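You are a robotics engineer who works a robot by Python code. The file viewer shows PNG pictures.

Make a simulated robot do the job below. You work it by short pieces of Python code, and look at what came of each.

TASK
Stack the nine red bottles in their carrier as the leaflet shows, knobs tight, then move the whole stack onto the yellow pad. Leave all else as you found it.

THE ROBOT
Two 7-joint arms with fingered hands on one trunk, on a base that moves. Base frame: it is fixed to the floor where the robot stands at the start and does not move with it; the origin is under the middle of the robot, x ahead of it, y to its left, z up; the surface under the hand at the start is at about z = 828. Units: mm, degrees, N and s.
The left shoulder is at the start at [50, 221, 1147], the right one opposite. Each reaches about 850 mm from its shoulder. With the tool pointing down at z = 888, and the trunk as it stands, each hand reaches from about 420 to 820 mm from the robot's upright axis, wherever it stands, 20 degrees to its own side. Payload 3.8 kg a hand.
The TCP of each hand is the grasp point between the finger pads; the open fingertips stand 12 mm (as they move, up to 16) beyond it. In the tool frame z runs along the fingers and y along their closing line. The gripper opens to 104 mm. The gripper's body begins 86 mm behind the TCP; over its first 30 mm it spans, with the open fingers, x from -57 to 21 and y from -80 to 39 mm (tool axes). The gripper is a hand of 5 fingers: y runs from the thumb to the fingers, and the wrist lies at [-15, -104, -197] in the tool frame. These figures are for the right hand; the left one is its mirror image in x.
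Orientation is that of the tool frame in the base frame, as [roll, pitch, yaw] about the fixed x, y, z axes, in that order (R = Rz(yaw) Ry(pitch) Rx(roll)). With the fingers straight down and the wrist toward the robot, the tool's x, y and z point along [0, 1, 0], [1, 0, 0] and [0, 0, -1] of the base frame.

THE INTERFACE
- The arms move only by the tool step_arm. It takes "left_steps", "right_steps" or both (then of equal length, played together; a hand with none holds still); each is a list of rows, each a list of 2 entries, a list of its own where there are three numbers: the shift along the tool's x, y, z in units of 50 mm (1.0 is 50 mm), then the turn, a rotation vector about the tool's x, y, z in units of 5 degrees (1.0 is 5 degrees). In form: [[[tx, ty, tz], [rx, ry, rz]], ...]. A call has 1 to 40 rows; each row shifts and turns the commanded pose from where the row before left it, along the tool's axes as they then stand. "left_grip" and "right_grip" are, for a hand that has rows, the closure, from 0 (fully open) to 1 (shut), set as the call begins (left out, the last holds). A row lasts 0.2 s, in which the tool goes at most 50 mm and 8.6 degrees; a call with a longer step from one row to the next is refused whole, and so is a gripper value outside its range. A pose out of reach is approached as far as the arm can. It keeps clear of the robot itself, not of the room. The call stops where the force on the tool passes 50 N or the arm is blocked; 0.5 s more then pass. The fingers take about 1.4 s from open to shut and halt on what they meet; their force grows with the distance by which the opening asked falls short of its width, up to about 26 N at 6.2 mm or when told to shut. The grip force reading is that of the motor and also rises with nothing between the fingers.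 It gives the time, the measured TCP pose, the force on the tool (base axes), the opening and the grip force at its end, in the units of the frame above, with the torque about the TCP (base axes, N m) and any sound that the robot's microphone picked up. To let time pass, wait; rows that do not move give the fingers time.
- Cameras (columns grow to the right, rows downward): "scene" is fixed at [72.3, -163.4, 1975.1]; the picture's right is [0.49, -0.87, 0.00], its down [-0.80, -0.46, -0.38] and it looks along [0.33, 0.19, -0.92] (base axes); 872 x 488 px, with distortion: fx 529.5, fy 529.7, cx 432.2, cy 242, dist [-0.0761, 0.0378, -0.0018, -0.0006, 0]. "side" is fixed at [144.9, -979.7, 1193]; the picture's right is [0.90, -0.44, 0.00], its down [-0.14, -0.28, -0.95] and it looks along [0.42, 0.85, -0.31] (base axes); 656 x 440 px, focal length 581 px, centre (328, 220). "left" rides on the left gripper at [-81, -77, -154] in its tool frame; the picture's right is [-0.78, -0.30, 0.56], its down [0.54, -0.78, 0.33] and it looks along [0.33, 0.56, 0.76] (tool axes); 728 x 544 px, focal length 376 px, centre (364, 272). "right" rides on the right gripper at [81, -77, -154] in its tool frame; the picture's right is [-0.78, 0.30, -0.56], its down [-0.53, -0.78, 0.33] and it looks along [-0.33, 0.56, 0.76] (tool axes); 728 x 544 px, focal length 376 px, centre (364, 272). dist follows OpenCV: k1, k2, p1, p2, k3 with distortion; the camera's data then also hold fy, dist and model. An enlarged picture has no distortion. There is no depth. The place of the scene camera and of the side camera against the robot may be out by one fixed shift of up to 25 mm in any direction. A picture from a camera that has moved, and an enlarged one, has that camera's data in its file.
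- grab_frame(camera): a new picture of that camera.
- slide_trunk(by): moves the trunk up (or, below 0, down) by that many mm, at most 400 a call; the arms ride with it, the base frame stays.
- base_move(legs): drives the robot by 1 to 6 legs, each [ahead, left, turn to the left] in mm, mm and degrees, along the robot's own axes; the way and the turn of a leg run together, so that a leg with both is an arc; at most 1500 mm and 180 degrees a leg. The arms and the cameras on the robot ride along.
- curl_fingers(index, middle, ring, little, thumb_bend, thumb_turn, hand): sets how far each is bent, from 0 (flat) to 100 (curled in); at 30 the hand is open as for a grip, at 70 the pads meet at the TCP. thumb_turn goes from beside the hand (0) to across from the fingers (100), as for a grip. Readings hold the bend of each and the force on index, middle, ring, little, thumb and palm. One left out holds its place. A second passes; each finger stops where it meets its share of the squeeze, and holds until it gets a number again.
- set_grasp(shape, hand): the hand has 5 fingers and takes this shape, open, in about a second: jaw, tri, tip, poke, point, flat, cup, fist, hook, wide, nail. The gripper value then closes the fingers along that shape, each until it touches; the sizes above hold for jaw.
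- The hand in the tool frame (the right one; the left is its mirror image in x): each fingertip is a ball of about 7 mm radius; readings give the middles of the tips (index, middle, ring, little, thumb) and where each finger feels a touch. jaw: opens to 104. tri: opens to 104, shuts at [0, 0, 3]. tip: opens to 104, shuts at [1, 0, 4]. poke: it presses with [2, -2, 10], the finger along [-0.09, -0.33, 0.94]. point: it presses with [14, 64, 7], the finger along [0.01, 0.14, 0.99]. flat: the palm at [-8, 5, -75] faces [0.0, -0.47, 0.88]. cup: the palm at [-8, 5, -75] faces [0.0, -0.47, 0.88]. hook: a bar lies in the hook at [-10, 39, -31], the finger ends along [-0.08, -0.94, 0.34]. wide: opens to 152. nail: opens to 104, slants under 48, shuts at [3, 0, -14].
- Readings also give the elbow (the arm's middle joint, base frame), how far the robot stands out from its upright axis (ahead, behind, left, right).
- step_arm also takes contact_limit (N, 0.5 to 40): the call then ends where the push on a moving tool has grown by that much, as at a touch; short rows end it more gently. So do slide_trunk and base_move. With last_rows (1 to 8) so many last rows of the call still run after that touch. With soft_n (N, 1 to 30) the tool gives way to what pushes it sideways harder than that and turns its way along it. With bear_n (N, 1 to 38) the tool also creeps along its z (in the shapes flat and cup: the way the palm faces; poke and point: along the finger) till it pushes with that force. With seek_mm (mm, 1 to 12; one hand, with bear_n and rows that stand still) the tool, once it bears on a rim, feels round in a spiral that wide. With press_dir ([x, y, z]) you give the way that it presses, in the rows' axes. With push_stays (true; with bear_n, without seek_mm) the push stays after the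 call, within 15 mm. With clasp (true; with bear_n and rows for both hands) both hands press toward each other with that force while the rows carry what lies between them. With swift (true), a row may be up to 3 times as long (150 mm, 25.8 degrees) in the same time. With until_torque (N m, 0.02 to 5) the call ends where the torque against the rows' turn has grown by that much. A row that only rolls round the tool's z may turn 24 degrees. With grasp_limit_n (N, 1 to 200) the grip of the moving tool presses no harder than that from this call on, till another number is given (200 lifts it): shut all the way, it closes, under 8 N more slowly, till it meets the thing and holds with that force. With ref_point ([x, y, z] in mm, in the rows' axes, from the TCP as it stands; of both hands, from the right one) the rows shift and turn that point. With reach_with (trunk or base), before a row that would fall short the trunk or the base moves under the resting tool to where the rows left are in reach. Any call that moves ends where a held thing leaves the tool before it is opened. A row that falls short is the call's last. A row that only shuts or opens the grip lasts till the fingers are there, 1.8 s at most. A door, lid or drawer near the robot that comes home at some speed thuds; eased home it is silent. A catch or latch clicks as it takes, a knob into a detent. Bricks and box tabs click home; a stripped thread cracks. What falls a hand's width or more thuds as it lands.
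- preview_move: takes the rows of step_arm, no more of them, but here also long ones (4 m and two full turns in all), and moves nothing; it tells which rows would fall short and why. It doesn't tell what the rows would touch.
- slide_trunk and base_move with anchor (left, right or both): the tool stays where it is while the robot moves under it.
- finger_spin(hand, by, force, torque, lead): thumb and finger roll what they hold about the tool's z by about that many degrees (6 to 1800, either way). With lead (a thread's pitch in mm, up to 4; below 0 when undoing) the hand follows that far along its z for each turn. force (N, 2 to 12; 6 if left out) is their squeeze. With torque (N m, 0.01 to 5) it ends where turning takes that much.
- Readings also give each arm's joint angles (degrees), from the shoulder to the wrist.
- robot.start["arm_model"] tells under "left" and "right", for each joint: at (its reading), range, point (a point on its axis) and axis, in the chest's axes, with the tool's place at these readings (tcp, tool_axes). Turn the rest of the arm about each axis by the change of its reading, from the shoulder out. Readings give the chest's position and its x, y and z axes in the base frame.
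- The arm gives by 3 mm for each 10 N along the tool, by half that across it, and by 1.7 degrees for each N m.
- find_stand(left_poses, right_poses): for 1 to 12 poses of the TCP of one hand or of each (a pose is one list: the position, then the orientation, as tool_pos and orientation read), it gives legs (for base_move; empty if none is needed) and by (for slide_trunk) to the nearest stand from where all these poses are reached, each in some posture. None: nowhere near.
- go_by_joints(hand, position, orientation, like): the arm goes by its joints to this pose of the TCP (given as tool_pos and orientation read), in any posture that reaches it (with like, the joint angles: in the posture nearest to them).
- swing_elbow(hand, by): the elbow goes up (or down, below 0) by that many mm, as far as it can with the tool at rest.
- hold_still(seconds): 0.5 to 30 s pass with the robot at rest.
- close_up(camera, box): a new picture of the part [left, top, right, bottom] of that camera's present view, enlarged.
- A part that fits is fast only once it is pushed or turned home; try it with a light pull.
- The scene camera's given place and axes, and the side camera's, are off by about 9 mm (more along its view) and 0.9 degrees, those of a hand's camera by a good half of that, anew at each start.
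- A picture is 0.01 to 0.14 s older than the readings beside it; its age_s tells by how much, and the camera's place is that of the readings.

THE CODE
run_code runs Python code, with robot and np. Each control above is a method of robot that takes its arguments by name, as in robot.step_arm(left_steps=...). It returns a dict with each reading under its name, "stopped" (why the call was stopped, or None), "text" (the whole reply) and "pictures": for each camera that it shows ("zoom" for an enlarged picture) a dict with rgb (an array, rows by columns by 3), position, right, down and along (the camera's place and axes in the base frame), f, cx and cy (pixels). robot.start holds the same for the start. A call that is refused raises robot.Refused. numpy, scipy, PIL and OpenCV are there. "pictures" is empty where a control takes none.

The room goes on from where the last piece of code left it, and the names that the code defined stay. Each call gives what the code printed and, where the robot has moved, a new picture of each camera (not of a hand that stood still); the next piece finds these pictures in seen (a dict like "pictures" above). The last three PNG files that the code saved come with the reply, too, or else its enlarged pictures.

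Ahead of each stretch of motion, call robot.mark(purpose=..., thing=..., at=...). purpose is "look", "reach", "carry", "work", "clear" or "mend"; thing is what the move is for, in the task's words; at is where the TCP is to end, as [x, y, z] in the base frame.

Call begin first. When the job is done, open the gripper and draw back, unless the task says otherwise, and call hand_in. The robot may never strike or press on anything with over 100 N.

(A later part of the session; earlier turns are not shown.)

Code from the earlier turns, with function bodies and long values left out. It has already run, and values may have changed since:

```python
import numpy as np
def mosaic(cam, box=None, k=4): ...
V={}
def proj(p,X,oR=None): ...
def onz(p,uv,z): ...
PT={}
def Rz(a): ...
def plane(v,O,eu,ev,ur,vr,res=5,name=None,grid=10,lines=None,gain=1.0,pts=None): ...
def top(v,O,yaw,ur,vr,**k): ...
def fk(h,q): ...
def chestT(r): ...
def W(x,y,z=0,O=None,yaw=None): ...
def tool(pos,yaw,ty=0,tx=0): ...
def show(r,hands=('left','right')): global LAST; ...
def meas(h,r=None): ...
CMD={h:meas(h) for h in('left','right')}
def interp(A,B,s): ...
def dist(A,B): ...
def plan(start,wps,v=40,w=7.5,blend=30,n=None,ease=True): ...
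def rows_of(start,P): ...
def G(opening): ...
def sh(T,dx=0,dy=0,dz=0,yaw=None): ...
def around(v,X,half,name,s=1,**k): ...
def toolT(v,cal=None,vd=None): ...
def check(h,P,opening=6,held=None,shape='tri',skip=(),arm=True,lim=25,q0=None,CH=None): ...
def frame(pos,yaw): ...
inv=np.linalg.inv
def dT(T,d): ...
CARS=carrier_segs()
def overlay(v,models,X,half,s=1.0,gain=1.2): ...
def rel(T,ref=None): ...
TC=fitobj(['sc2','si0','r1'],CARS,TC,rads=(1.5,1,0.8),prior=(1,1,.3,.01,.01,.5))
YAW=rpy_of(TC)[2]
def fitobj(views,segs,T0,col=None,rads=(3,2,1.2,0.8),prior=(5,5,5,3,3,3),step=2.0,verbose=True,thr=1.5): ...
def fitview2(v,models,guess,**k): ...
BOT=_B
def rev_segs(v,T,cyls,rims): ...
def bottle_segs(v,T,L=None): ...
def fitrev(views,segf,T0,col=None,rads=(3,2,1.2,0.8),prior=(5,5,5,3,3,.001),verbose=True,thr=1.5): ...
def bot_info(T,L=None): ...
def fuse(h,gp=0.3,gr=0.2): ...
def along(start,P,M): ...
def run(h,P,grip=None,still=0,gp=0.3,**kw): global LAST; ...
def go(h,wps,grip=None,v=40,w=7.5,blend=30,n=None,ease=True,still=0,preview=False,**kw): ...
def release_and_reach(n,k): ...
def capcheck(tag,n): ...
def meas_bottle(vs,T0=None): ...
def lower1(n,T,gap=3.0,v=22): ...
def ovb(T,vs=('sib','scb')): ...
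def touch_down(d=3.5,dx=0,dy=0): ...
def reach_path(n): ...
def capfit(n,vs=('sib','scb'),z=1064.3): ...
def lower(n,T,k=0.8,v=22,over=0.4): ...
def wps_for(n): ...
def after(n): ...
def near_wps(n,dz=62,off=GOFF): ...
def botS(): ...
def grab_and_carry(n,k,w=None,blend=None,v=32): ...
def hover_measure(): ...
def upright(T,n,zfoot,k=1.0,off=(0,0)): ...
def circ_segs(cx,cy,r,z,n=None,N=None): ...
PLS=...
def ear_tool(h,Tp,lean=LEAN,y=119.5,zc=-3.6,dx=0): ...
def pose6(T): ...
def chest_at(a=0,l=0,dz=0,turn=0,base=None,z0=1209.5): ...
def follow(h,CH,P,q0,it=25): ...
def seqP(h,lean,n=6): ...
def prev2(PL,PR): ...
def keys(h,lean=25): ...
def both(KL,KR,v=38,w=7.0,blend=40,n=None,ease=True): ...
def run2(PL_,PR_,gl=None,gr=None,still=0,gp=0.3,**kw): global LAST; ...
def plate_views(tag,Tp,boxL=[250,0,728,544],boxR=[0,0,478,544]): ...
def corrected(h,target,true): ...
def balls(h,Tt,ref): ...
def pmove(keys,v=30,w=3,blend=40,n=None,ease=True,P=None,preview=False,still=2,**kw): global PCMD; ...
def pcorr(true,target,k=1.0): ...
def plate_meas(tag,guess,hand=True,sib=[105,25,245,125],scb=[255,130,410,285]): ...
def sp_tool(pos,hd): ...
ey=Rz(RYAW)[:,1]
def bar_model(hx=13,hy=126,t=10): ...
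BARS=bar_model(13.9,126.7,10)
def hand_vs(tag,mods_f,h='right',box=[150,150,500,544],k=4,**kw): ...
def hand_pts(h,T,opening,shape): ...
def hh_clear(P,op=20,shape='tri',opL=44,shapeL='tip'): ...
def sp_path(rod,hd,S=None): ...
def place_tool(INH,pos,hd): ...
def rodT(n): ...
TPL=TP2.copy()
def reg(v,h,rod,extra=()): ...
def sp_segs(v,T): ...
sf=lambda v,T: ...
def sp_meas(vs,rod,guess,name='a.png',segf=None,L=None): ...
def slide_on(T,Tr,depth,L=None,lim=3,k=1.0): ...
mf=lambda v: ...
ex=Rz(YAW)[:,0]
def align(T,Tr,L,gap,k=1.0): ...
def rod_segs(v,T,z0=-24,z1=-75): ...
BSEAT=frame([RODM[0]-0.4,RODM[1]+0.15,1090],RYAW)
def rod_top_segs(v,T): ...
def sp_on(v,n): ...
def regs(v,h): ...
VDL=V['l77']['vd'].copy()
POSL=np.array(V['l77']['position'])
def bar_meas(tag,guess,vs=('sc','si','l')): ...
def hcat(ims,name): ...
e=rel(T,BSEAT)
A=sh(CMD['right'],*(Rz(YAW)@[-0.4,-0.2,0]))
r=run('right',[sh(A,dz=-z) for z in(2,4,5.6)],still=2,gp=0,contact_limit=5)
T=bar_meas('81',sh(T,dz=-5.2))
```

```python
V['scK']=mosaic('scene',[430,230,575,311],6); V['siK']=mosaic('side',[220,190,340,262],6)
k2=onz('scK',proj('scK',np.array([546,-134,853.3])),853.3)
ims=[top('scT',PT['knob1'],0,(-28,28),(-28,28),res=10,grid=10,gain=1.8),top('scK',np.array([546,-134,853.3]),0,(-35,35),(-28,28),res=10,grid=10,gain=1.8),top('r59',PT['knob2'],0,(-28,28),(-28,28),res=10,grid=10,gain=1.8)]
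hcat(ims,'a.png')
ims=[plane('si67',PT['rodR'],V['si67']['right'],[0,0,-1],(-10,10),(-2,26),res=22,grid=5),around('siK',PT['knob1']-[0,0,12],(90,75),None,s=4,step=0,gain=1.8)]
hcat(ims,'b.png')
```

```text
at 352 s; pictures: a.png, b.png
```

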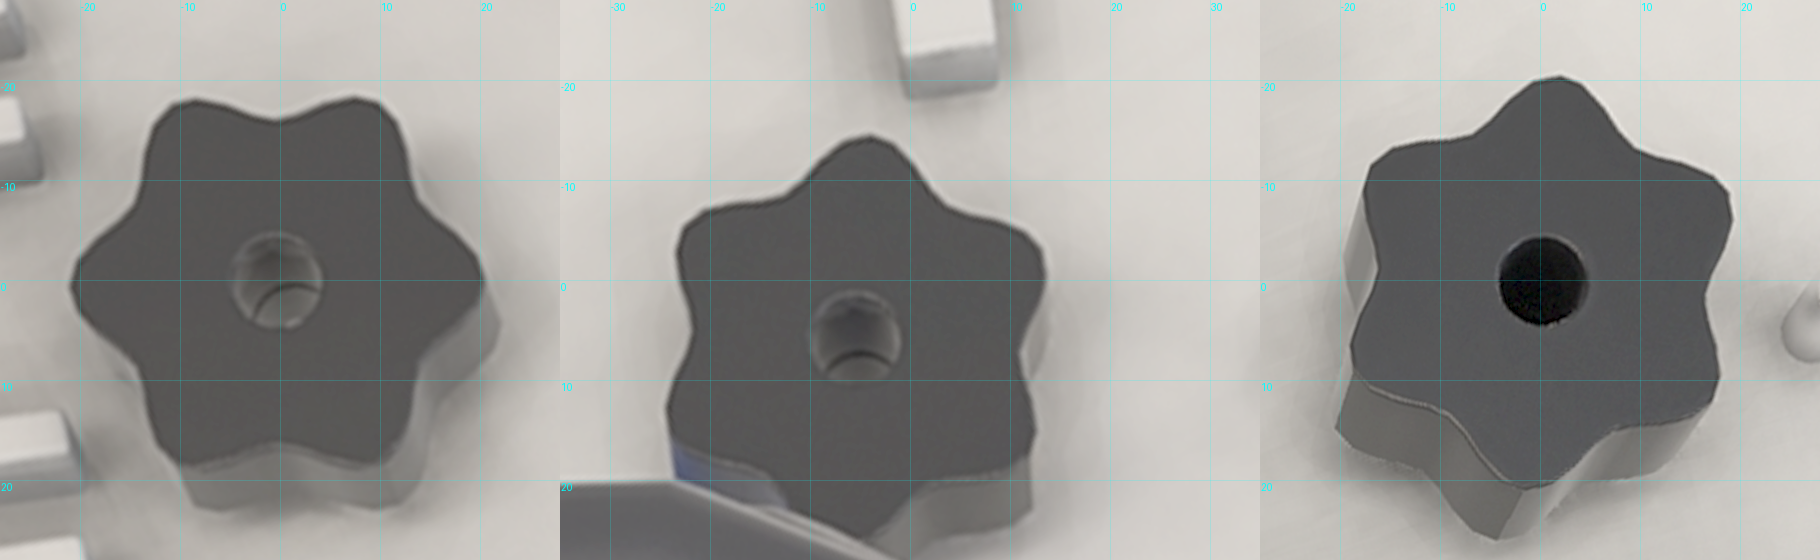

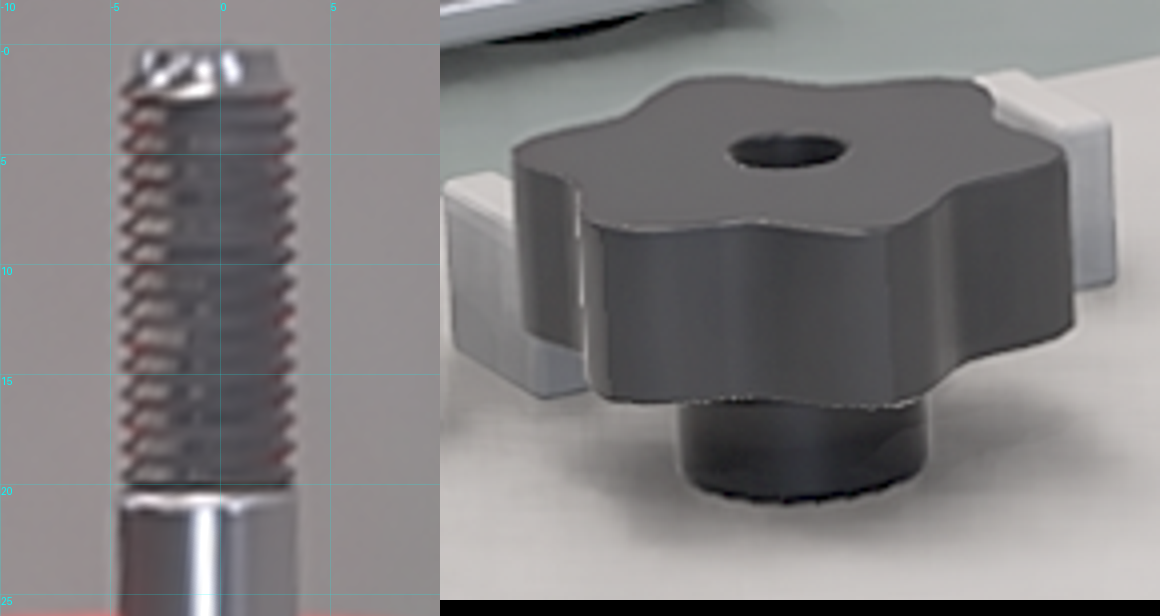

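```python
KH=25.0
def star_r(a): return 18.45+2.15*np.cos(6*a)
def knob_segs(v,T):
    A=np.linspace(0,2*np.pi,73); P_=[(star_r(a)*np.cos(a),star_r(a)*np.sin(a)) for a in A]; S=[]
    for a,b in zip(P_[:-1],P_[1:]):
        d=np.array(b)-a; n=np.array([d[1],-d[0],0])/np.linalg.norm(d); m=(np.array(a)+b)/2; nr=list(np.r_[m/np.linalg.norm(m),0])
        S.append(((*a,0),(*b,0),[list(-n),list(-n)]))       # far outline of the top
        S.append(((*a,-14),(*b,-14),[list(n),list(n)]))     # near outline of the underside
    if v[:2]=='si': S+=rev_segs(v,T,[(9.0,-18,-24)],[(8.9,-KH,'near')])
    else: S+=circ_segs(0,0,4.45,0,16)
    return S
TK={}
TK['k1']=fitrev(['scT','siK'],knob_segs,frame(PT['knob1']+[0,0.4,0],30),None,rads=(2,1.2,0.8),prior=(3,3,2,.1,.1,6))
TK['k2']=fitrev(['scK','siK'],knob_segs,frame([540.3,-128.6,853.3],-4),None,rads=(2,1.2,0.8),prior=(3,3,2,.1,.1,6))
for k in TK: print(k,rel(TK[k],np.eye(4)))
hcat([overlay(v,[(knob_segs(v,TK[k]),TK[k])],TK[k][:3,3]-[0,0,10],90,s=2.6,gain=1.6) for v,k in(('scT','k1'),('siK','k1'),('scK','k2'),('siK','k2'))],'a.png')
for rod in('rodL','rodR'):
    for hd in(110,90,70,50,30,10,-10,-30,-50,-70):
        Hh=tool([*PT[rod][:2],1128],YAW+hd); H0=tool([*PT[rod][:2],1128],YAW+30)
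        t=robot.preview_move(right_steps=rows_of(CMD['right'],[sh(CMD['right'],dz=60),H0,Hh]))['text'].split('\n')[0]
        print(rod,hd,t[:110],'| to left hand',hh_clear([Hh],33,'tip'))
```

```text
fit ['scT n=81 med=0.10', 'siK n=97 med=0.14'] d [-0.34 -0.12  0.27 -0.02  0.    0.71]
  fit ['scK n=78 med=0.09', 'siK n=95 med=0.12'] d [-0.47  0.03  0.29 -0.01  0.01  0.26]
k1 [455.47 -20.31 853.63  -0.01   0.01  30.71]
k2 [ 539.83 -128.57  853.59   -0.01    0.     -3.74]
rodL 110 right hand would fall short: row 3 (row 3: joint 7 at its end (1 is at the shoulder); short by 1.0 mm and 39.0 | to left hand 75
rodL 90 right hand would fall short: row 3 (row 3: joint 7 at its end (1 is at the shoulder); short by 0.0 mm and 20.0 | to left hand 77
rodL 70 every row is in reach | to left hand 75
rodL 50 every row is in reach | to left hand 62
rodL 30 every row is in reach | to left hand 22
rodL 10 every row is in reach | to left hand -10
rodL -10 every row is in reach | to left hand -9
rodL -30 every row is in reach | to left hand 14
rodL -50 right hand would fall short: row 3 (row 3: joint 2 at its end (1 is at the shoulder); short by 0.0 mm and 8.0  | to left hand -1
rodL -70 right hand would fall short: row 3 (row 3: joint 2 at its end (1 is at the shoulder); short by 2.0 mm and 27.0 | to left hand 4
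rodR 110 right hand would fall short: row 3 (row 3: joint 7 at its end (1 is at the shoulder); short by 0.0 mm and 50.0 | to left hand 283
rodR 90 right hand would fall short: row 3 (row 3: joint 7 at its end (1 is at the shoulder); short by 0.0 mm and 31.0 | to left hand 282
rodR 70 right hand would fall short: row 3 (row 3: joint 7 at its end (1 is at the shoulder); short by 0.0 mm and 10.0 | to left hand 285
rodR 50 every row is in reach | to left hand 284
rodR 30 every row is in reach | to left hand 242
rodR 10 every row is in reach | to left hand 204
rodR -10 every row is in reach | to left hand 177
rodR -30 every row is in reach | to left hand 170
rodR -50 every row is in reach | to left hand 184
rodR -70 every row is in reach | to left hand 175
at 352 s; pictures: scene, side, a.png
```

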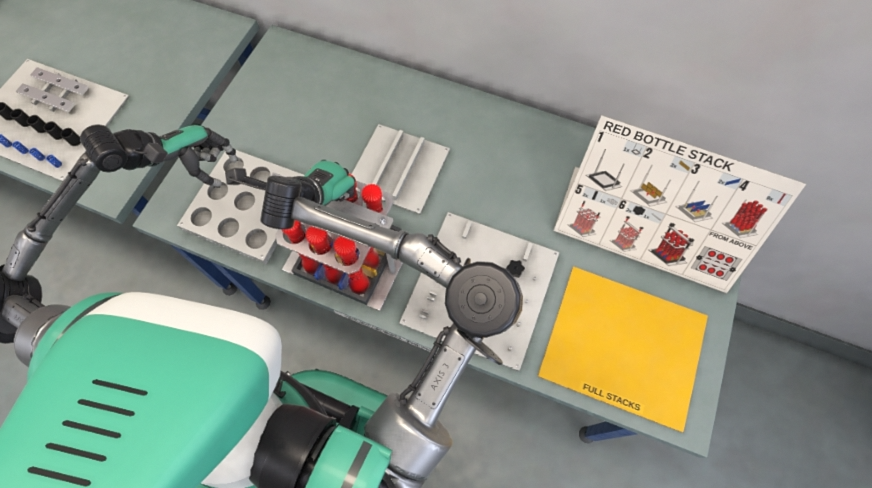

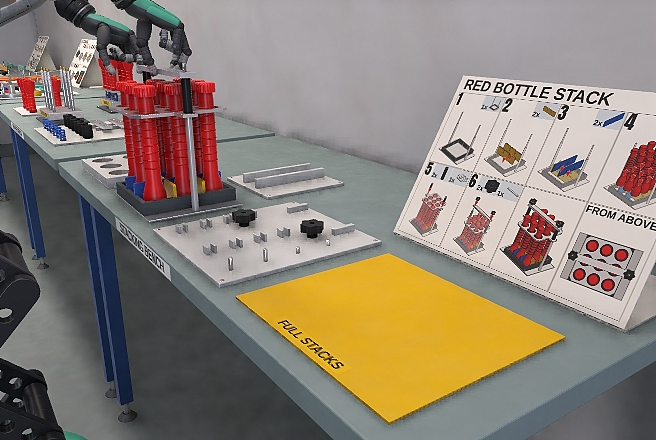

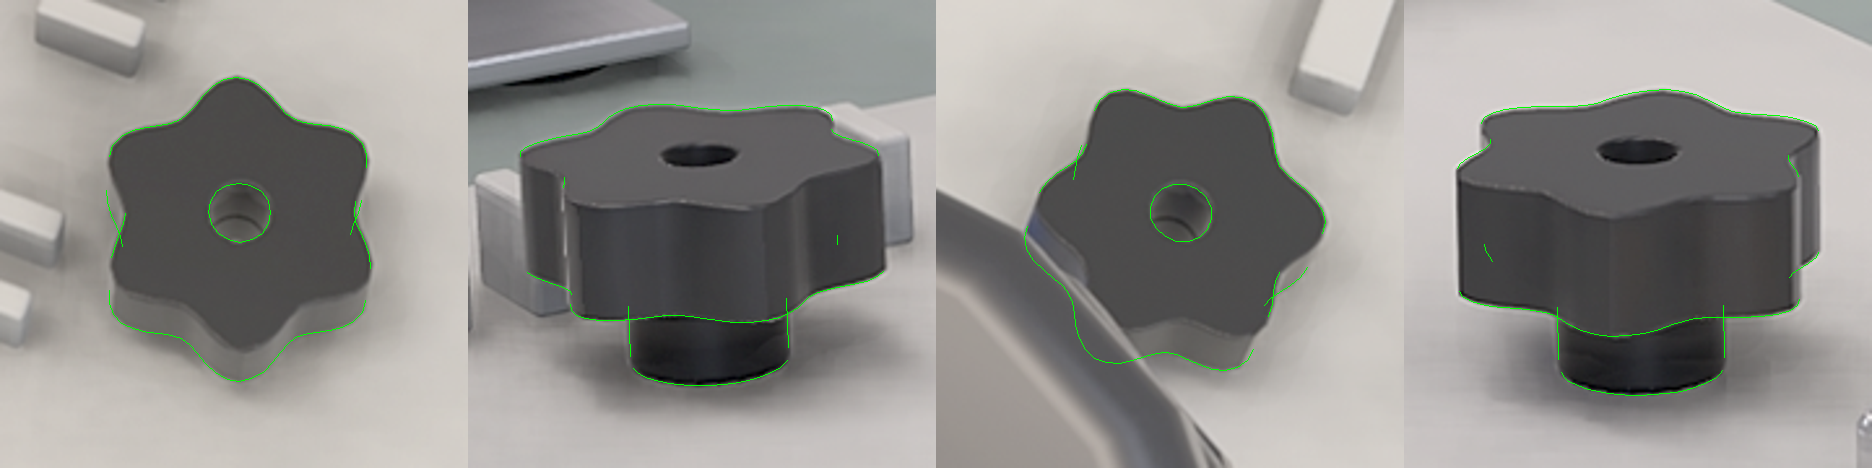

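```python
BOT['barL']=(PT['rodL'][:2],1080,1090,16); BOT['barR']=(PT['rodR'][:2],1080,1090,16)
HK=rel(TK['k1'],np.eye(4))[5]-30
GK=tool(TK['k1'][:3,3]+Rz(HK)@[1.0,0,-7+3.6],HK,0,-1.0)
S=CMD['right'].copy()
K=[sh(S,dz=1138-S[2,3]),tool(np.r_[W(25,-165)[:2],1138],HK+3),sh(GK,dz=110),sh(GK,dz=32)]
P=[sh(S,dz=8),sh(S,dz=28)]; P+=plan(P[-1],K,40,blend=[18,55,35],ease=False); P=P[:-1]+[sh(GK,dz=42),sh(GK,dz=32)]
print(max(dist(a,b)[0] for a,b in zip(P[:-1],P[1:])),robot.preview_move(right_steps=rows_of(S,P+[GK]))['text'].split('\n')[0])
for T_ in P: print(np.round(rel(T_)[:3]),end=' ')
check('right',[S]+P+[GK],42,lim=30)
```

```text
37.18686210037666 every row is in reach
[  3.  -2. 241.] [  3.  -2. 261.] [  6. -21. 285.] [ 11. -58. 285.] [ 16. -94. 285.] [  21. -131.  283.] [  25. -164.  267.] [  29. -187.  238.] [  31. -203.  205.] [  34. -219.  172.] [  36. -235.  138.] [  38. -247.  103.] [  38. -251.   66.] [  38. -251.   39.] [  38. -251.   29.] Traceback (most recent call last):
  File "code182", line 9, in <module>
    check('right',[S]+P+[GK],42,lim=30)
    ~~~~~^^^^^^^^^^^^^^^^^^^^^^^^^^^^^^
  File "code28", line 47, in check
    q,err,m,J=ik(h,Ci@T,q,w=0.01,it=14); mg=min(mg,m if err<1.5 else -err); J=J@CH[:3,:3].T+CH[:3,3]
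              ~~^^^^^^^^^^^^^^^^^^^^^^^
  File "code17", line 23, in ik
    T,P,AX=fk(h,q)
           ~~^^^^^
  File "code17", line 15, in fk
    Ri=rod(m['ax'][i],np.radians(q[i]-m['at'][i])); t=R@(m['pt'][i]-Ri@m['pt'][i])+t; R=R@Ri
TypeError: 'str' object is not callable
at 352 s; pictures: scene, side
```

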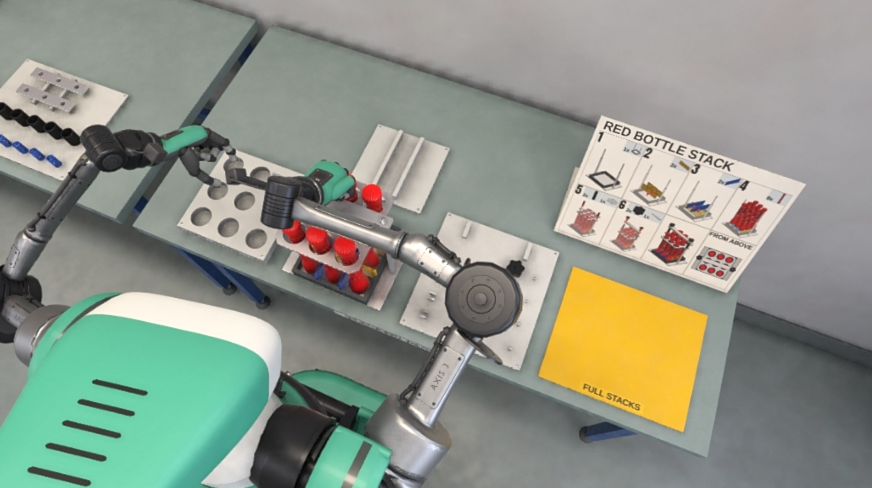

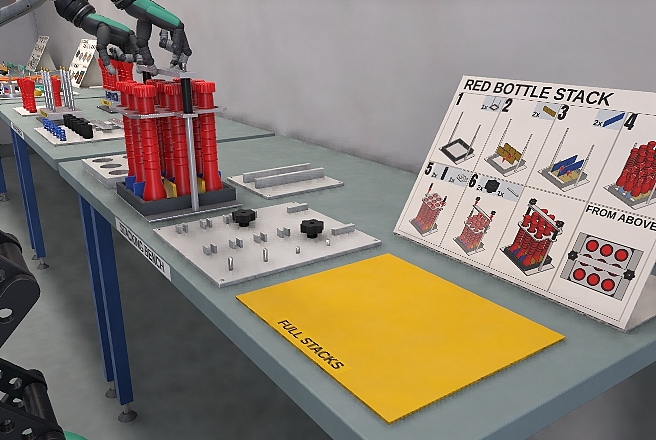

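```python
def rod(a,t):
    a=np.asarray(a,float); K_=np.array([[0,-a[2],a[1]],[a[2],0,-a[0]],[-a[1],a[0],0]]); return np.eye(3)+np.sin(t)*K_+(1-np.cos(t))*K_@K_
print(fk('right',np.array(LAST['right_joint angles']))[0][:3,3],(inv(chestT(LAST))@meas('right'))[:3,3])
check('right',[S]+P+[GK],42,lim=60)
```

```text
[456.97  67.76 -83.63] [455.7   68.48 -83.63]
  check right rows 17 joint margin 15 q_end [  84.   57. -106.  118. -149.   64.  -92.] [((10.9, 12.7), ('camera', 'barR')), ((12.4, 0.0), ('thumb', 'cMM')), ((14.3, 0.0), ('fingers', 'cFM')), ((14.5, 0.0), ('fingers', 'cMM')), ((17.1, 0.0), ('thumb', 'cNM')), ((18.1, 13.3), ('camera', 'spR')), ((20.1, 5.7), ('thumb', 'rodRup')), ((20.8, 16.0), ('camera', 'rodR'))]
at 352 s; pictures: none, as the robot has not moved
```

```python
HK=9.0
GK=tool(TK['k1'][:3,3]+Rz(HK)@[1.0,0,-7+3.6],HK,0,-1.0)
K=[sh(S,dz=1138-S[2,3]),tool(np.r_[W(25,-185)[:2],1138],HK+8),tool(GK[:3,3]+[0,-18,115],HK+8),sh(GK,dz=32)]
P=[sh(S,dz=8),sh(S,dz=28)]; P+=plan(P[-1],K,40,blend=[18,55,35],ease=False); P=P[:-1]+[interp(P[-2],sh(GK,dz=32),0.7),sh(GK,dz=32)]
print(max(dist(a,b)[0] for a,b in zip(P[:-1],P[1:])),robot.preview_move(right_steps=rows_of(S,P+[GK]))['text'].split('\n')[0])
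check('right',[S]+P+[GK],42,lim=40,skip=('c',))
robot.mark(purpose="clear",thing="bar",at=list(K[0][:3,3]))
go('right',[],grip=G(42),still=1)
robot.mark(purpose="reach",thing="first knob",at=list(GK[:3,3]))
r=run('right',P,still=0)
r=show(robot.set_grasp(shape='tip',hand='right'),())
V['scK']=mosaic('scene',[430,230,575,311],6); V['siK']=mosaic('side',[220,190,340,262],6)
V['r82']=mosaic('right',[230,290,400,450],4)
hcat([overlay(v,[(knob_segs(v,TK[k]),TK[k])],TK[k][:3,3]-[0,0,10],90 if v[0]=='s' else 200,s=2.6 if v[0]=='s' else 1.17,gain=1.6) for v,k in(('r82','k1'),('siK','k1'),('scK','k2'),('siK','k2'))],'a.png')
```

```text
38.837565209119084 every row is in reach
  check right rows 17 joint margin 16 q_end [  80.   60. -102.  118. -148.   58. -103.] [((21.6, 5.3), ('thumb', 'rodRup')), ((35.9, 15.7), ('camera', 'spR')), ((37.0, 14.0), ('camera', 'barR')), ((37.1, 5.7), ('thumb', 'barR')), ((38.5, 16.0), ('camera', 'rodR'))]
 t 353.6 right [389.2, 222.6, 1087.9] meas-cmd [-1.16  0.55  1.33] F [-0.4, 0.3, 0.6] M [0.02, 0.03, 0.02] gap 41.7 ff [0.1, 0.1, 0.0, 0.0, 0.1, 0.1] q [115, 16, -96, 108, -110, 86, -86] []
 t 357.3 right [455.0, -19.5, 884.2] meas-cmd [-1.46  0.66  1.97] F [0.3, 0.1, 0.7] M [-0.01, 0.02, 0.03] gap 41.7 ff [0.0, 0.1, 0.0, 0.1, 0.0, 0.1] q [90, 60, -108, 120, -143, 58, -102] []
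t 358.2 stopped: None
at 358 s; pictures: scene, right, side, a.png
```

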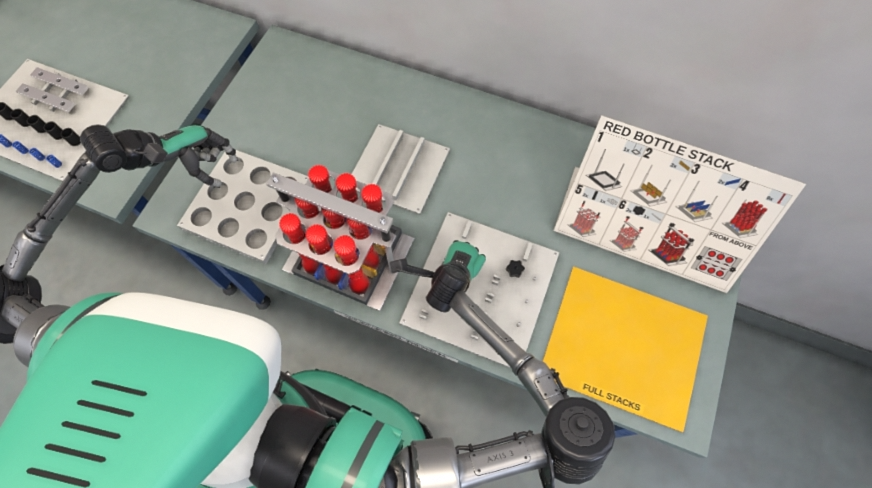

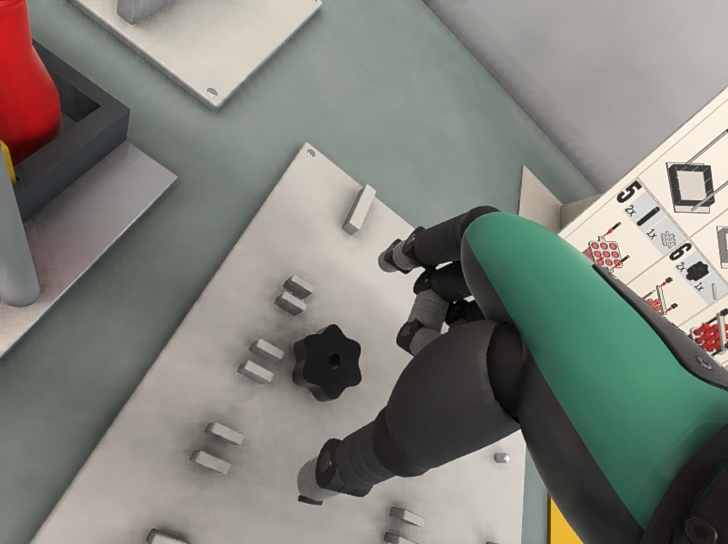

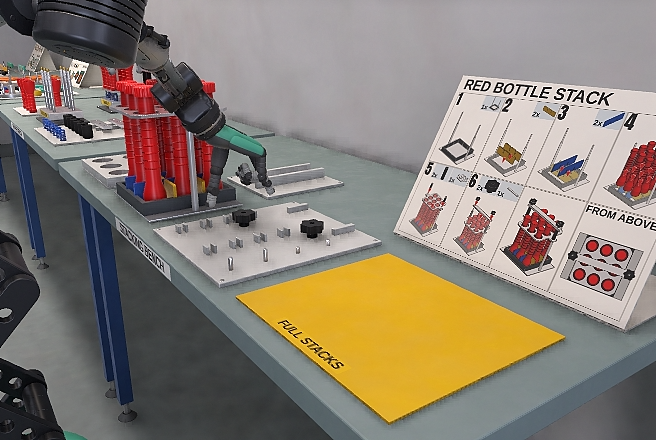

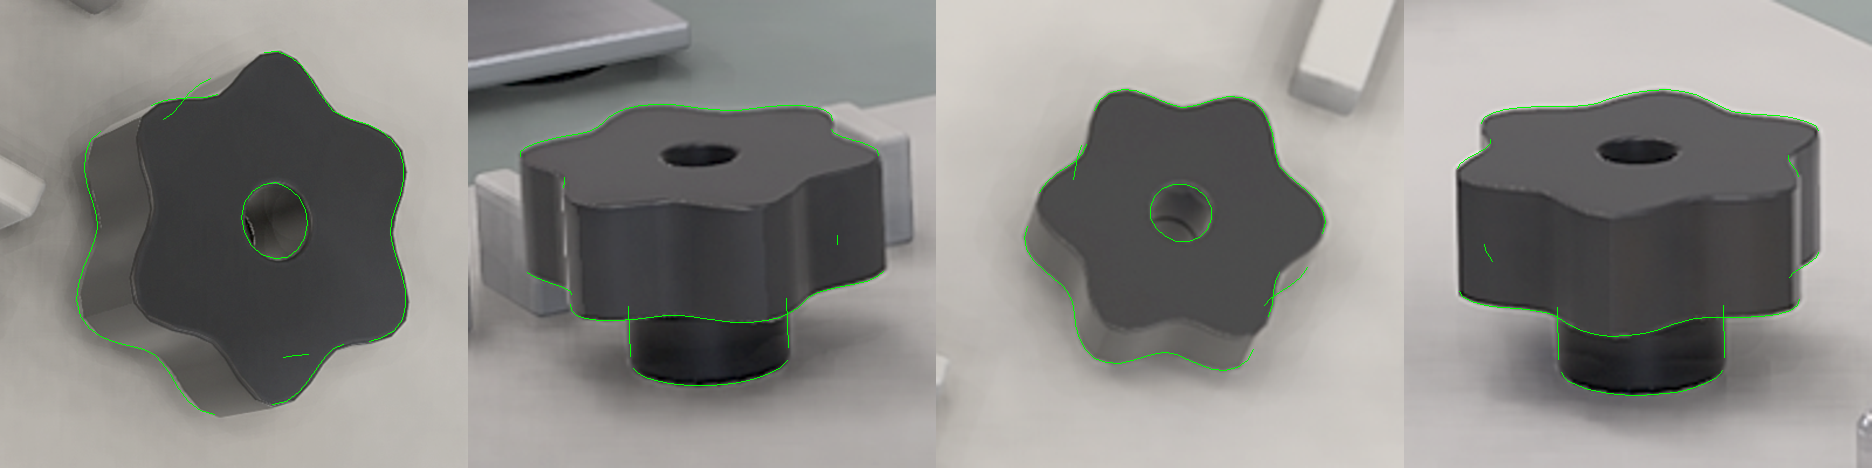

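```python
V['r82']=mosaic('right',[0,60,450,480],3)
km=lambda v,k:[(knob_segs(v,TK[k])*4,TK[k]),(CARS,TC)]
Tt=fitview2('r82',km('r82','k1'),CMD['right'],rads=(3,2,1.2,0.8))
HK=3.0; F=frame(TK['k1'][:3,3],HK); print(rel(Tt,F),rel(CMD['right'],F))
GK=tool(TK['k1'][:3,3]+Rz(HK)@[1.2,-0.3,-7+3.6],HK,0,-1.0)
A=corrected('right',GK,Tt); S=CMD['right'].copy()
P=[sh(interp(S,sh(A,dz=S[2,3]-A[2,3]),s),dz=z-(S[2,3]-A[2,3])) for s,z in((0.3,30),(0.7,26),(1,20),(1,12),(1,4),(1,0))]
check('right',[S]+P,46,shape='tip',lim=40,skip=('c',))
r=run('right',P,grip=G(47),still=1,gp=0)
V['r83']=mosaic('right',[0,60,450,480],3); Tt=fitview2('r83',km('r83','k1'),CMD['right']); print(rel(Tt,F),balls('right',Tt,F))
V['siK']=mosaic('side',[195,170,304,243],6)
hcat([overlay('r83',km('r83','k1')[:1],TK['k1'][:3,3],260,s=1.2),around('siK',TK['k1'][:3,3],(200,130),None,s=2.4,step=0,gain=1.4)],'a.png')
```

```text
view r82 vd [-0.33  0.31  0.41  0.03 -0.   -0.  ] n 421 med 0.05
  view r82 vd [-0.33  0.32  0.41  0.03 -0.   -0.  ] n 421 med 0.05
[ -0.92   1.22  30.38 178.86   0.02  96.24] [  0.57   0.32  29.19 178.96   0.02  96.04]
  check right rows 7 joint margin 15 q_end [  79.   58. -101.  117. -149.   62.  -97.] [((22.3, 5.7), ('camera', 'spR')), ((24.8, 6.0), ('camera', 'rodR')), ((27.3, 6.0), ('camera', 'rodRup')), ((34.9, 2.0), ('camera', 'barR'))]
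 t 359.9 right [458.1, -21.7, 849.8] meas-cmd [-0.11 -0.34  0.76] F [-0.2, 0.3, 0.1] M [-0.02, 0.02, -0.03] gap 46.0 ff [0.0, 0.0, 0.1, 0.0, 0.0, 0.0] q [86, 57, -108, 117, -148, 61, -93] []
  view r83 vd [-1.82  1.17 -0.4   0.07  0.04 -0.02] n 386 med 0.08
  view r83 vd [-1.82  1.17 -0.4   0.07  0.04 -0.02] n 386 med 0.08
[  1.4   -0.63  -3.06 179.06  -0.01  89.77] [[ 31.16  -0.84  -6.08]
 [-30.04  -0.7   -6.78]]
at 360 s; pictures: scene, right, side, a.png
```

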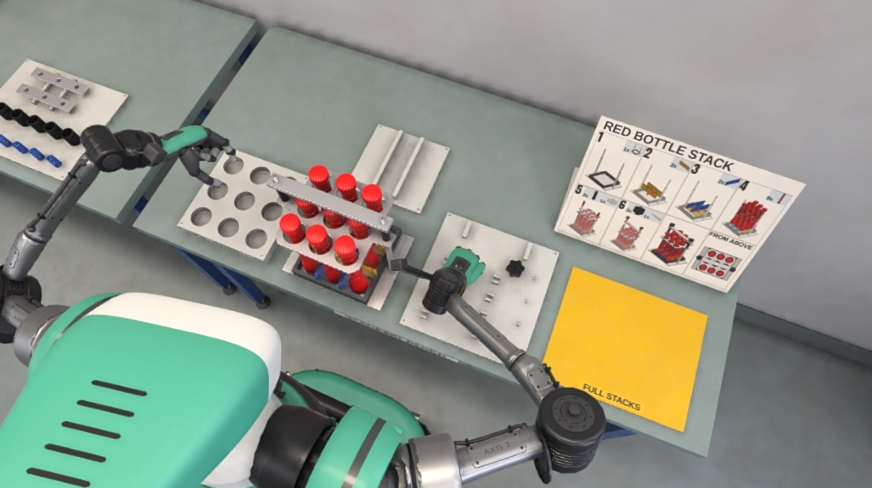

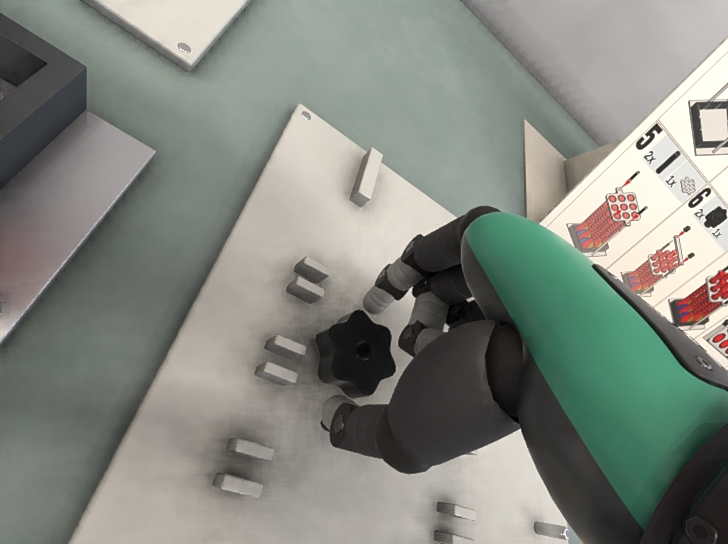

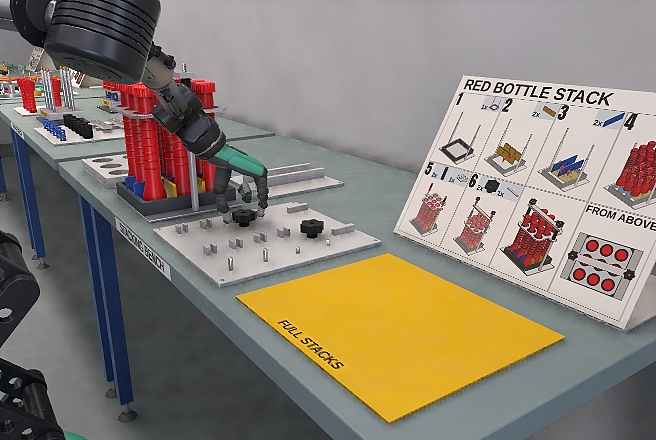

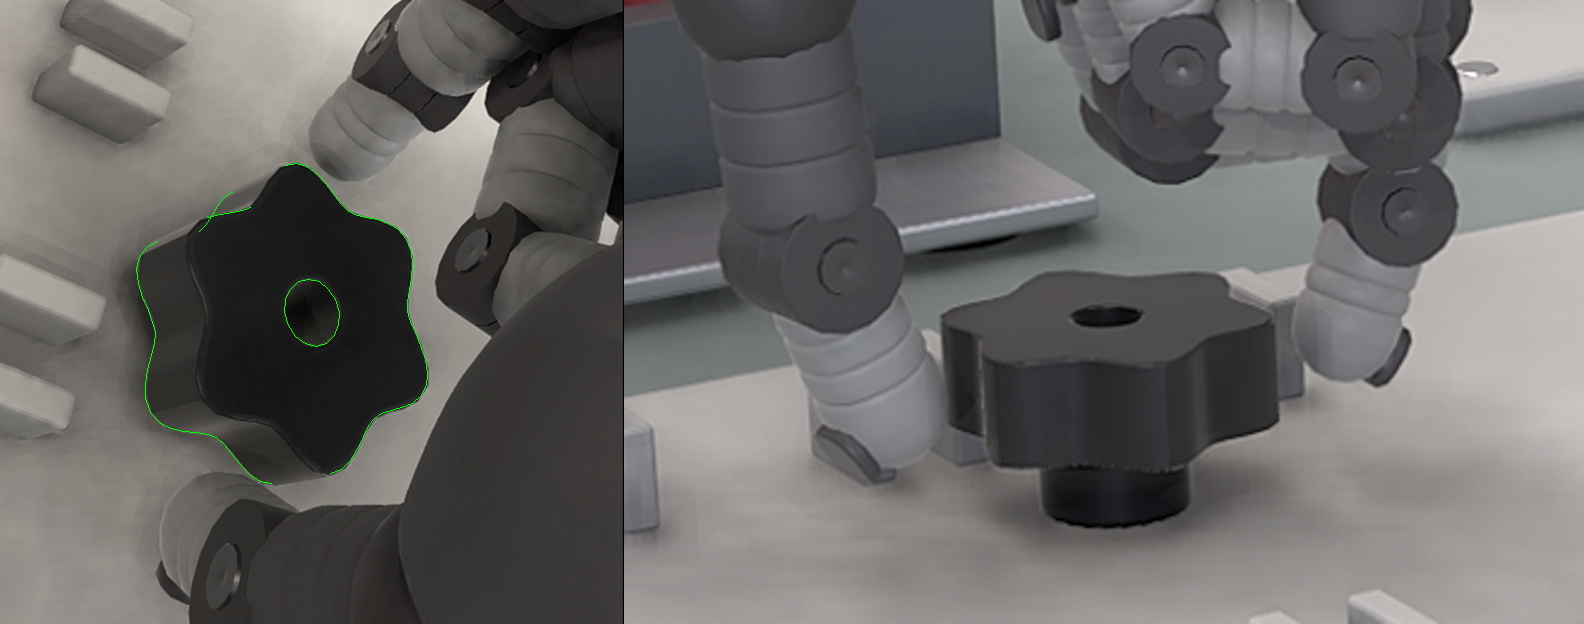

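```python
go('right',[],grip=1,still=5,grasp_limit_n=9)
print(LAST['right_fingertips'],LAST['right_touch'])
V['r84']=mosaic('right',[280,270,440,430],5); V['siK']=mosaic('side',[195,170,304,243],6)
V['r84']['vd']=V['r83']['vd'].copy(); V['r84']['vd'][:3]+=np.array(V['r83']['position'])-V['r84']['position']
T=fitrev(['r84','siK'],knob_segs,TK['k1'],None,rads=(3,2,1.2,0.8),prior=(5,5,2,4,4,6))
INK=inv(toolT('r84'))@T; print('moved',rel(T,TK['k1']),'in hand top',INK[:3,3],'bottom',(INK@[0,0,-KH,1])[:3])
hcat([overlay('r84',[(knob_segs('r84',T),T)],T[:3,3],350,s=0.8,gain=1.5),overlay('siK',[(knob_segs('siK',T),T)],T[:3,3],(200,130),s=2.15,gain=1.4)],'a.png')
```

```text
t 362.1 right [458.2, -21.8, 849.9] meas-cmd [-0.01 -0.44  0.86] F [0.9, -0.1, -0.6] M [0.01, 0.02, 0.02] gap 30.5 ff [8.4, 0.1, 0.0, 0.0, 8.4, 0.1] q [86, 57, -108, 117, -148, 61, -93] []
[[0.0, 21.6, 3.9], [-9.0, -3.5, -58.3], [-25.5, -4.3, -64.9], [-37.1, -4.9, -70.0], [0.3, -23.8, 3.9]] [[0.6, 18.1, 3.6], None, None, None, [-0.1, -19.0, 3.3]]
  fit ['r84 n=83 med=0.09', 'siK n=95 med=0.12'] d [ 0.8   0.22  0.17 -0.5   0.43  0.25]
moved [ 0.8  -0.22  0.17 -0.21  0.62  0.25] in hand top [ 0.83 -0.62 -3.19] bottom [ 0.61 -1.24 21.8 ]
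at 362 s; pictures: scene, right, side, a.png
```

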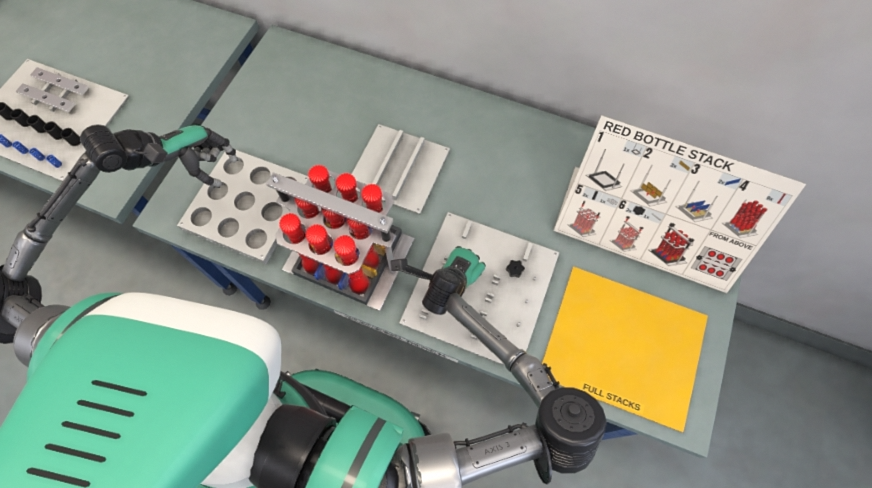

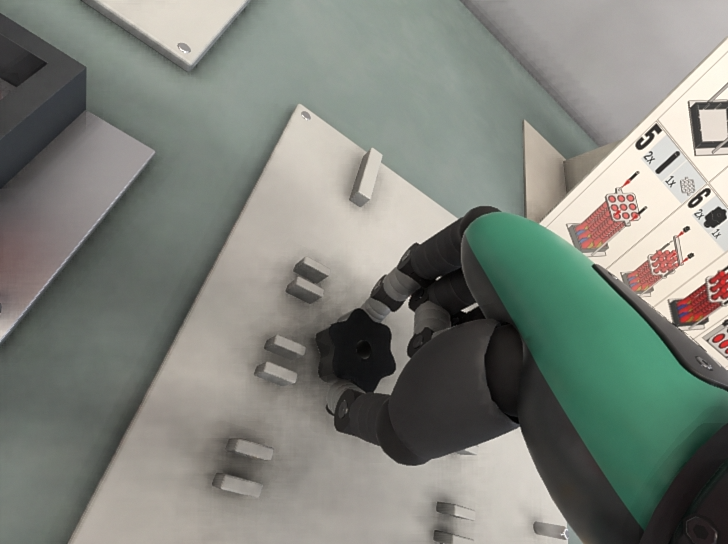

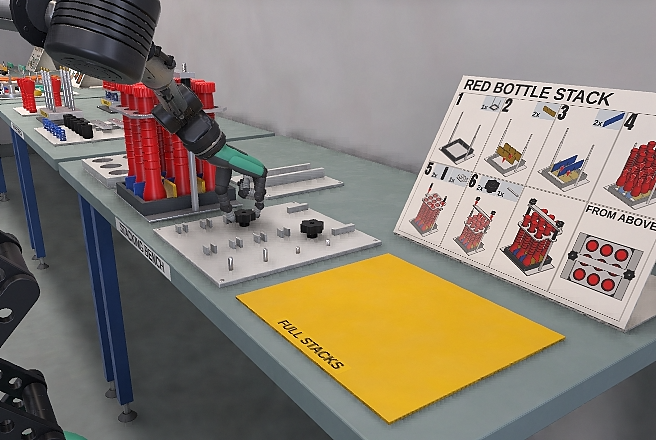

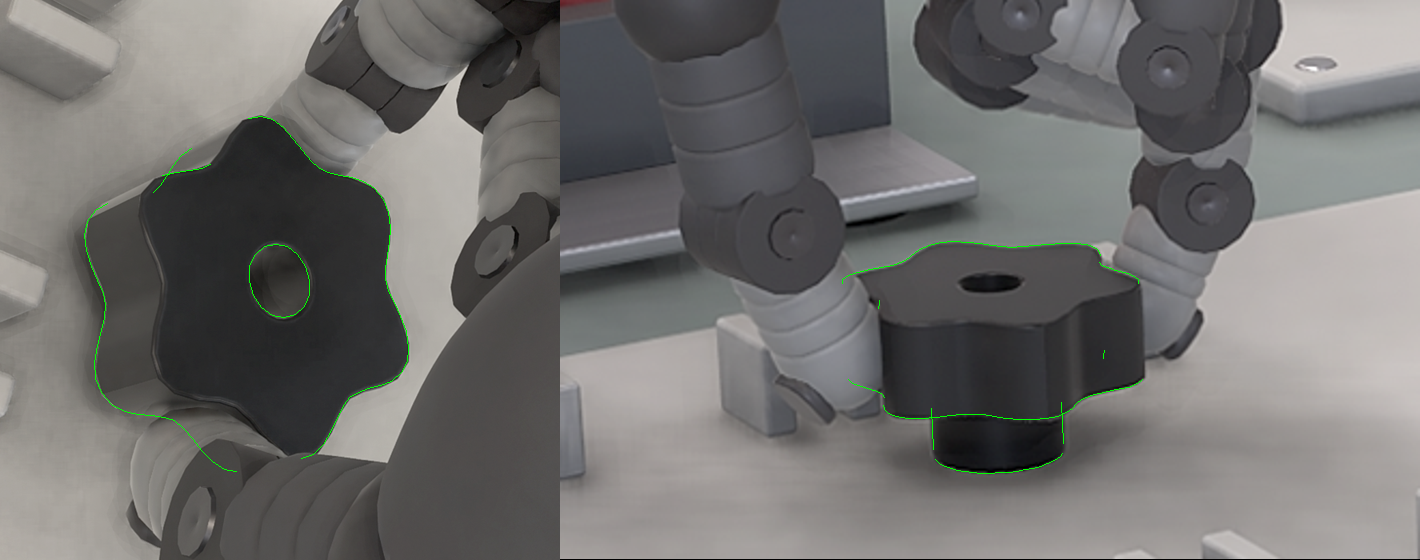

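```python
RT={'rodL':PT['rodL']+[-0.35,0.15,0],'rodR':PT['rodR']+[-0.45,0.17,0]}
H=place_tool(INK,RT['rodR']+[0,0,9+KH],YAW+45)
S=CMD['right'].copy()
K=[tool(S[:3,3]+[0,-6,45],10,0,-1),tool(S[:3,3]+[-8,-4,200],30,0,-1),sh(H,*(-ey*55+ex*12+[0,0,22])),sh(H,dz=17),H]
P=go('right',K,v=36,blend=[20,70,40,12],preview=True)
for T_ in P: print(np.round(rel(T_)[:3]),end=' ')
knS=[[0,0,4,21],[0,0,13,9]]
check('right',[S]+P,31,shape='tip',held=knS,lim=35)
Z=[H@dT(np.eye(4),np.array([0,0,10,0,0,a])) for a in range(0,181,20)]
print(robot.preview_move(right_steps=rows_of(S,P+Z))['text'].split('\n')[0]); check('right',Z,31,shape='tip',lim=20,arm=False)
```

```text
13 every row is in reach
[  40. -254.   10.] [  39. -257.   40.] [  38. -257.   75.] [  36. -256.  110.] [  34. -255.  145.] [  32. -248.  180.] [  29. -235.  212.] [  27. -217.  242.] [  24. -195.  270.] [  20. -171.  295.] [  10. -138.  303.] [   1. -114.  296.] [   1. -113.  284.]   check right rows 14 joint margin 11 q_end [ 106.   49.  -81.  117.  -91.   67. -153.] [((5.6, 13.0), ('held', 'rodRup')), ((22.1, 13.0), ('held', 'barR')), ((22.4, 0.0), ('camera', 'spR')), ((24.7, 13.0), ('thumb', 'rodRup')), ((24.8, 0.0), ('camera', 'rodR')), ((26.1, 13.0), ('fingers', 'rodRup')), ((27.3, 0.0), ('camera', 'rodRup')), ((32.1, 13.0), ('held', 'spR'))]
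every row is in reach
  check right rows 10 joint margin 99 q_end [  86.   57. -108.  117. -148.   61.  -93.] [((16.7, 0.0), ('thumb', 'rodRup')), ((17.0, 9.0), ('fingers', 'rodRup'))]
at 362 s; pictures: scene, side
```

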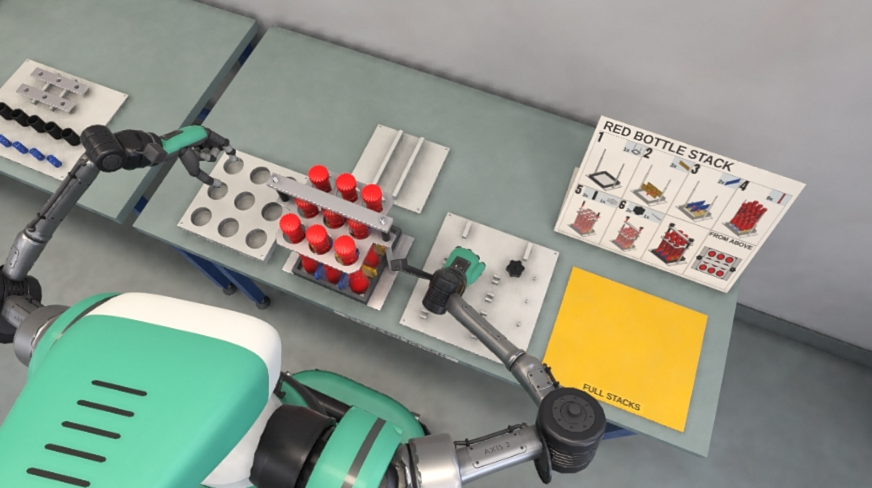

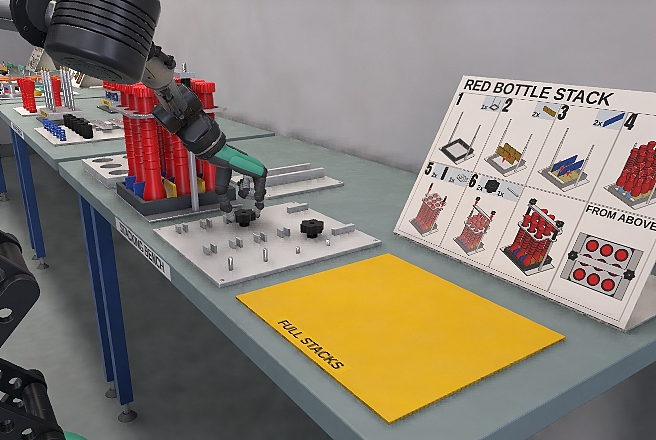

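```python
robot.mark(purpose="carry",thing="first knob",at=list(sh(H,dz=-10)[:3,3]))
r=run('right',P,still=3)
V['si85']=mosaic('side',[115,20,224,110],6); V['sc85']=mosaic('scene',[255,150,400,260],6)
TBAR=fitobj(['sc85','si85'],BARS,sh(BSEAT,dz=-0.2),rads=(1.2,0.8),prior=(1,1,1,.1,.3,.3),step=1.0); print('bar',rel(TBAR,BSEAT))
def rod_up(v,T): return rev_segs(v,T,[(3.8,-2.5,-15)],[])
def knob_meas(tag,rodn,guess,hb=[60,150,440,544],left=False,name='a.png'):
    vs=['r'+tag,'si'+tag]
    V['r'+tag]=mosaic('right',hb,4); V['si'+tag]=mosaic('side',[125,20,234,93] if rodn=='rodR' else [95,15,204,88],6)
    mods=[(PLS,TPL),(BARS*2,TBAR)]
    Tt=fitview2('r'+tag,mods,CMD['right'])
    if left:
        V['l'+tag]=mosaic('left',[480,0,728,300],4); V['l'+tag]['vd']=VDL.copy(); V['l'+tag]['vd'][:3]+=POSL-V['l'+tag]['position']; vs.append('l'+tag)
    T=fitrev(vs,knob_segs,guess if guess is not None else Tt@INK,None,rads=(3,2,1.2,0.8),prior=(5,5,5,4,4,8))
    F=frame(RT[rodn],YAW); print('top',(inv(F)@T[:,3])[:3],'bottom',(inv(F)@T@[0,0,-KH,1])[:3],'angles',rel(T,F)[3:],'tool',rel(Tt,F))
    R_=frame(RT[rodn],YAW)
    hcat([overlay(v,[(knob_segs(v,T),T),(rod_up(v,R_),R_),(BARS,TBAR)],T[:3,3]-[0,0,18],(300,280) if v[0] in 'rl' else (150,140),s=1.0 if v[0] in 'rl' else 2.0*2,gain=1.5).resize((600,560)) for v in vs],name)
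    return T,Tt
T,Tt=knob_meas('85','rodR',None)
```

```text
t 366.0 right [403.3, 110.3, 1137.9] meas-cmd [ 1.33 -0.83  0.83] F [-0.3, 0.3, -0.4] M [0.02, -0.02, 0.0] gap 30.5 ff [8.3, 0.1, 0.0, 0.0, 8.3, 0.0] q [115, 50, -90, 117, -87, 63, -153] []
  fit ['sc85 n=806 med=0.06', 'si85 n=846 med=0.20'] d [-0.21  0.33  0.04  0.03 -0.39  0.09]
bar [-0.16  0.36 -0.16 -0.02 -0.39  0.09]
  view r85 vd [-1.79 -0.33  0.05  0.02 -0.03 -0.03] n 1220 med 0.10
  view r85 vd [-1.8  -0.34  0.05  0.02 -0.03 -0.03] n 1218 med 0.10
  fit ['r85 n=80 med=0.08', 'si85 n=90 med=0.26'] d [ 0.31  0.05 -0.12  0.    0.93  0.  ]
top [ 0.85 -0.21 34.65] bottom [ 0.43 -0.13  9.65] angles [ 0.98  0.1  73.05] tool [  1.59  -0.3   31.58 178.56  -0.57 134.86]
at 366 s; pictures: scene, right, side, a.png
```

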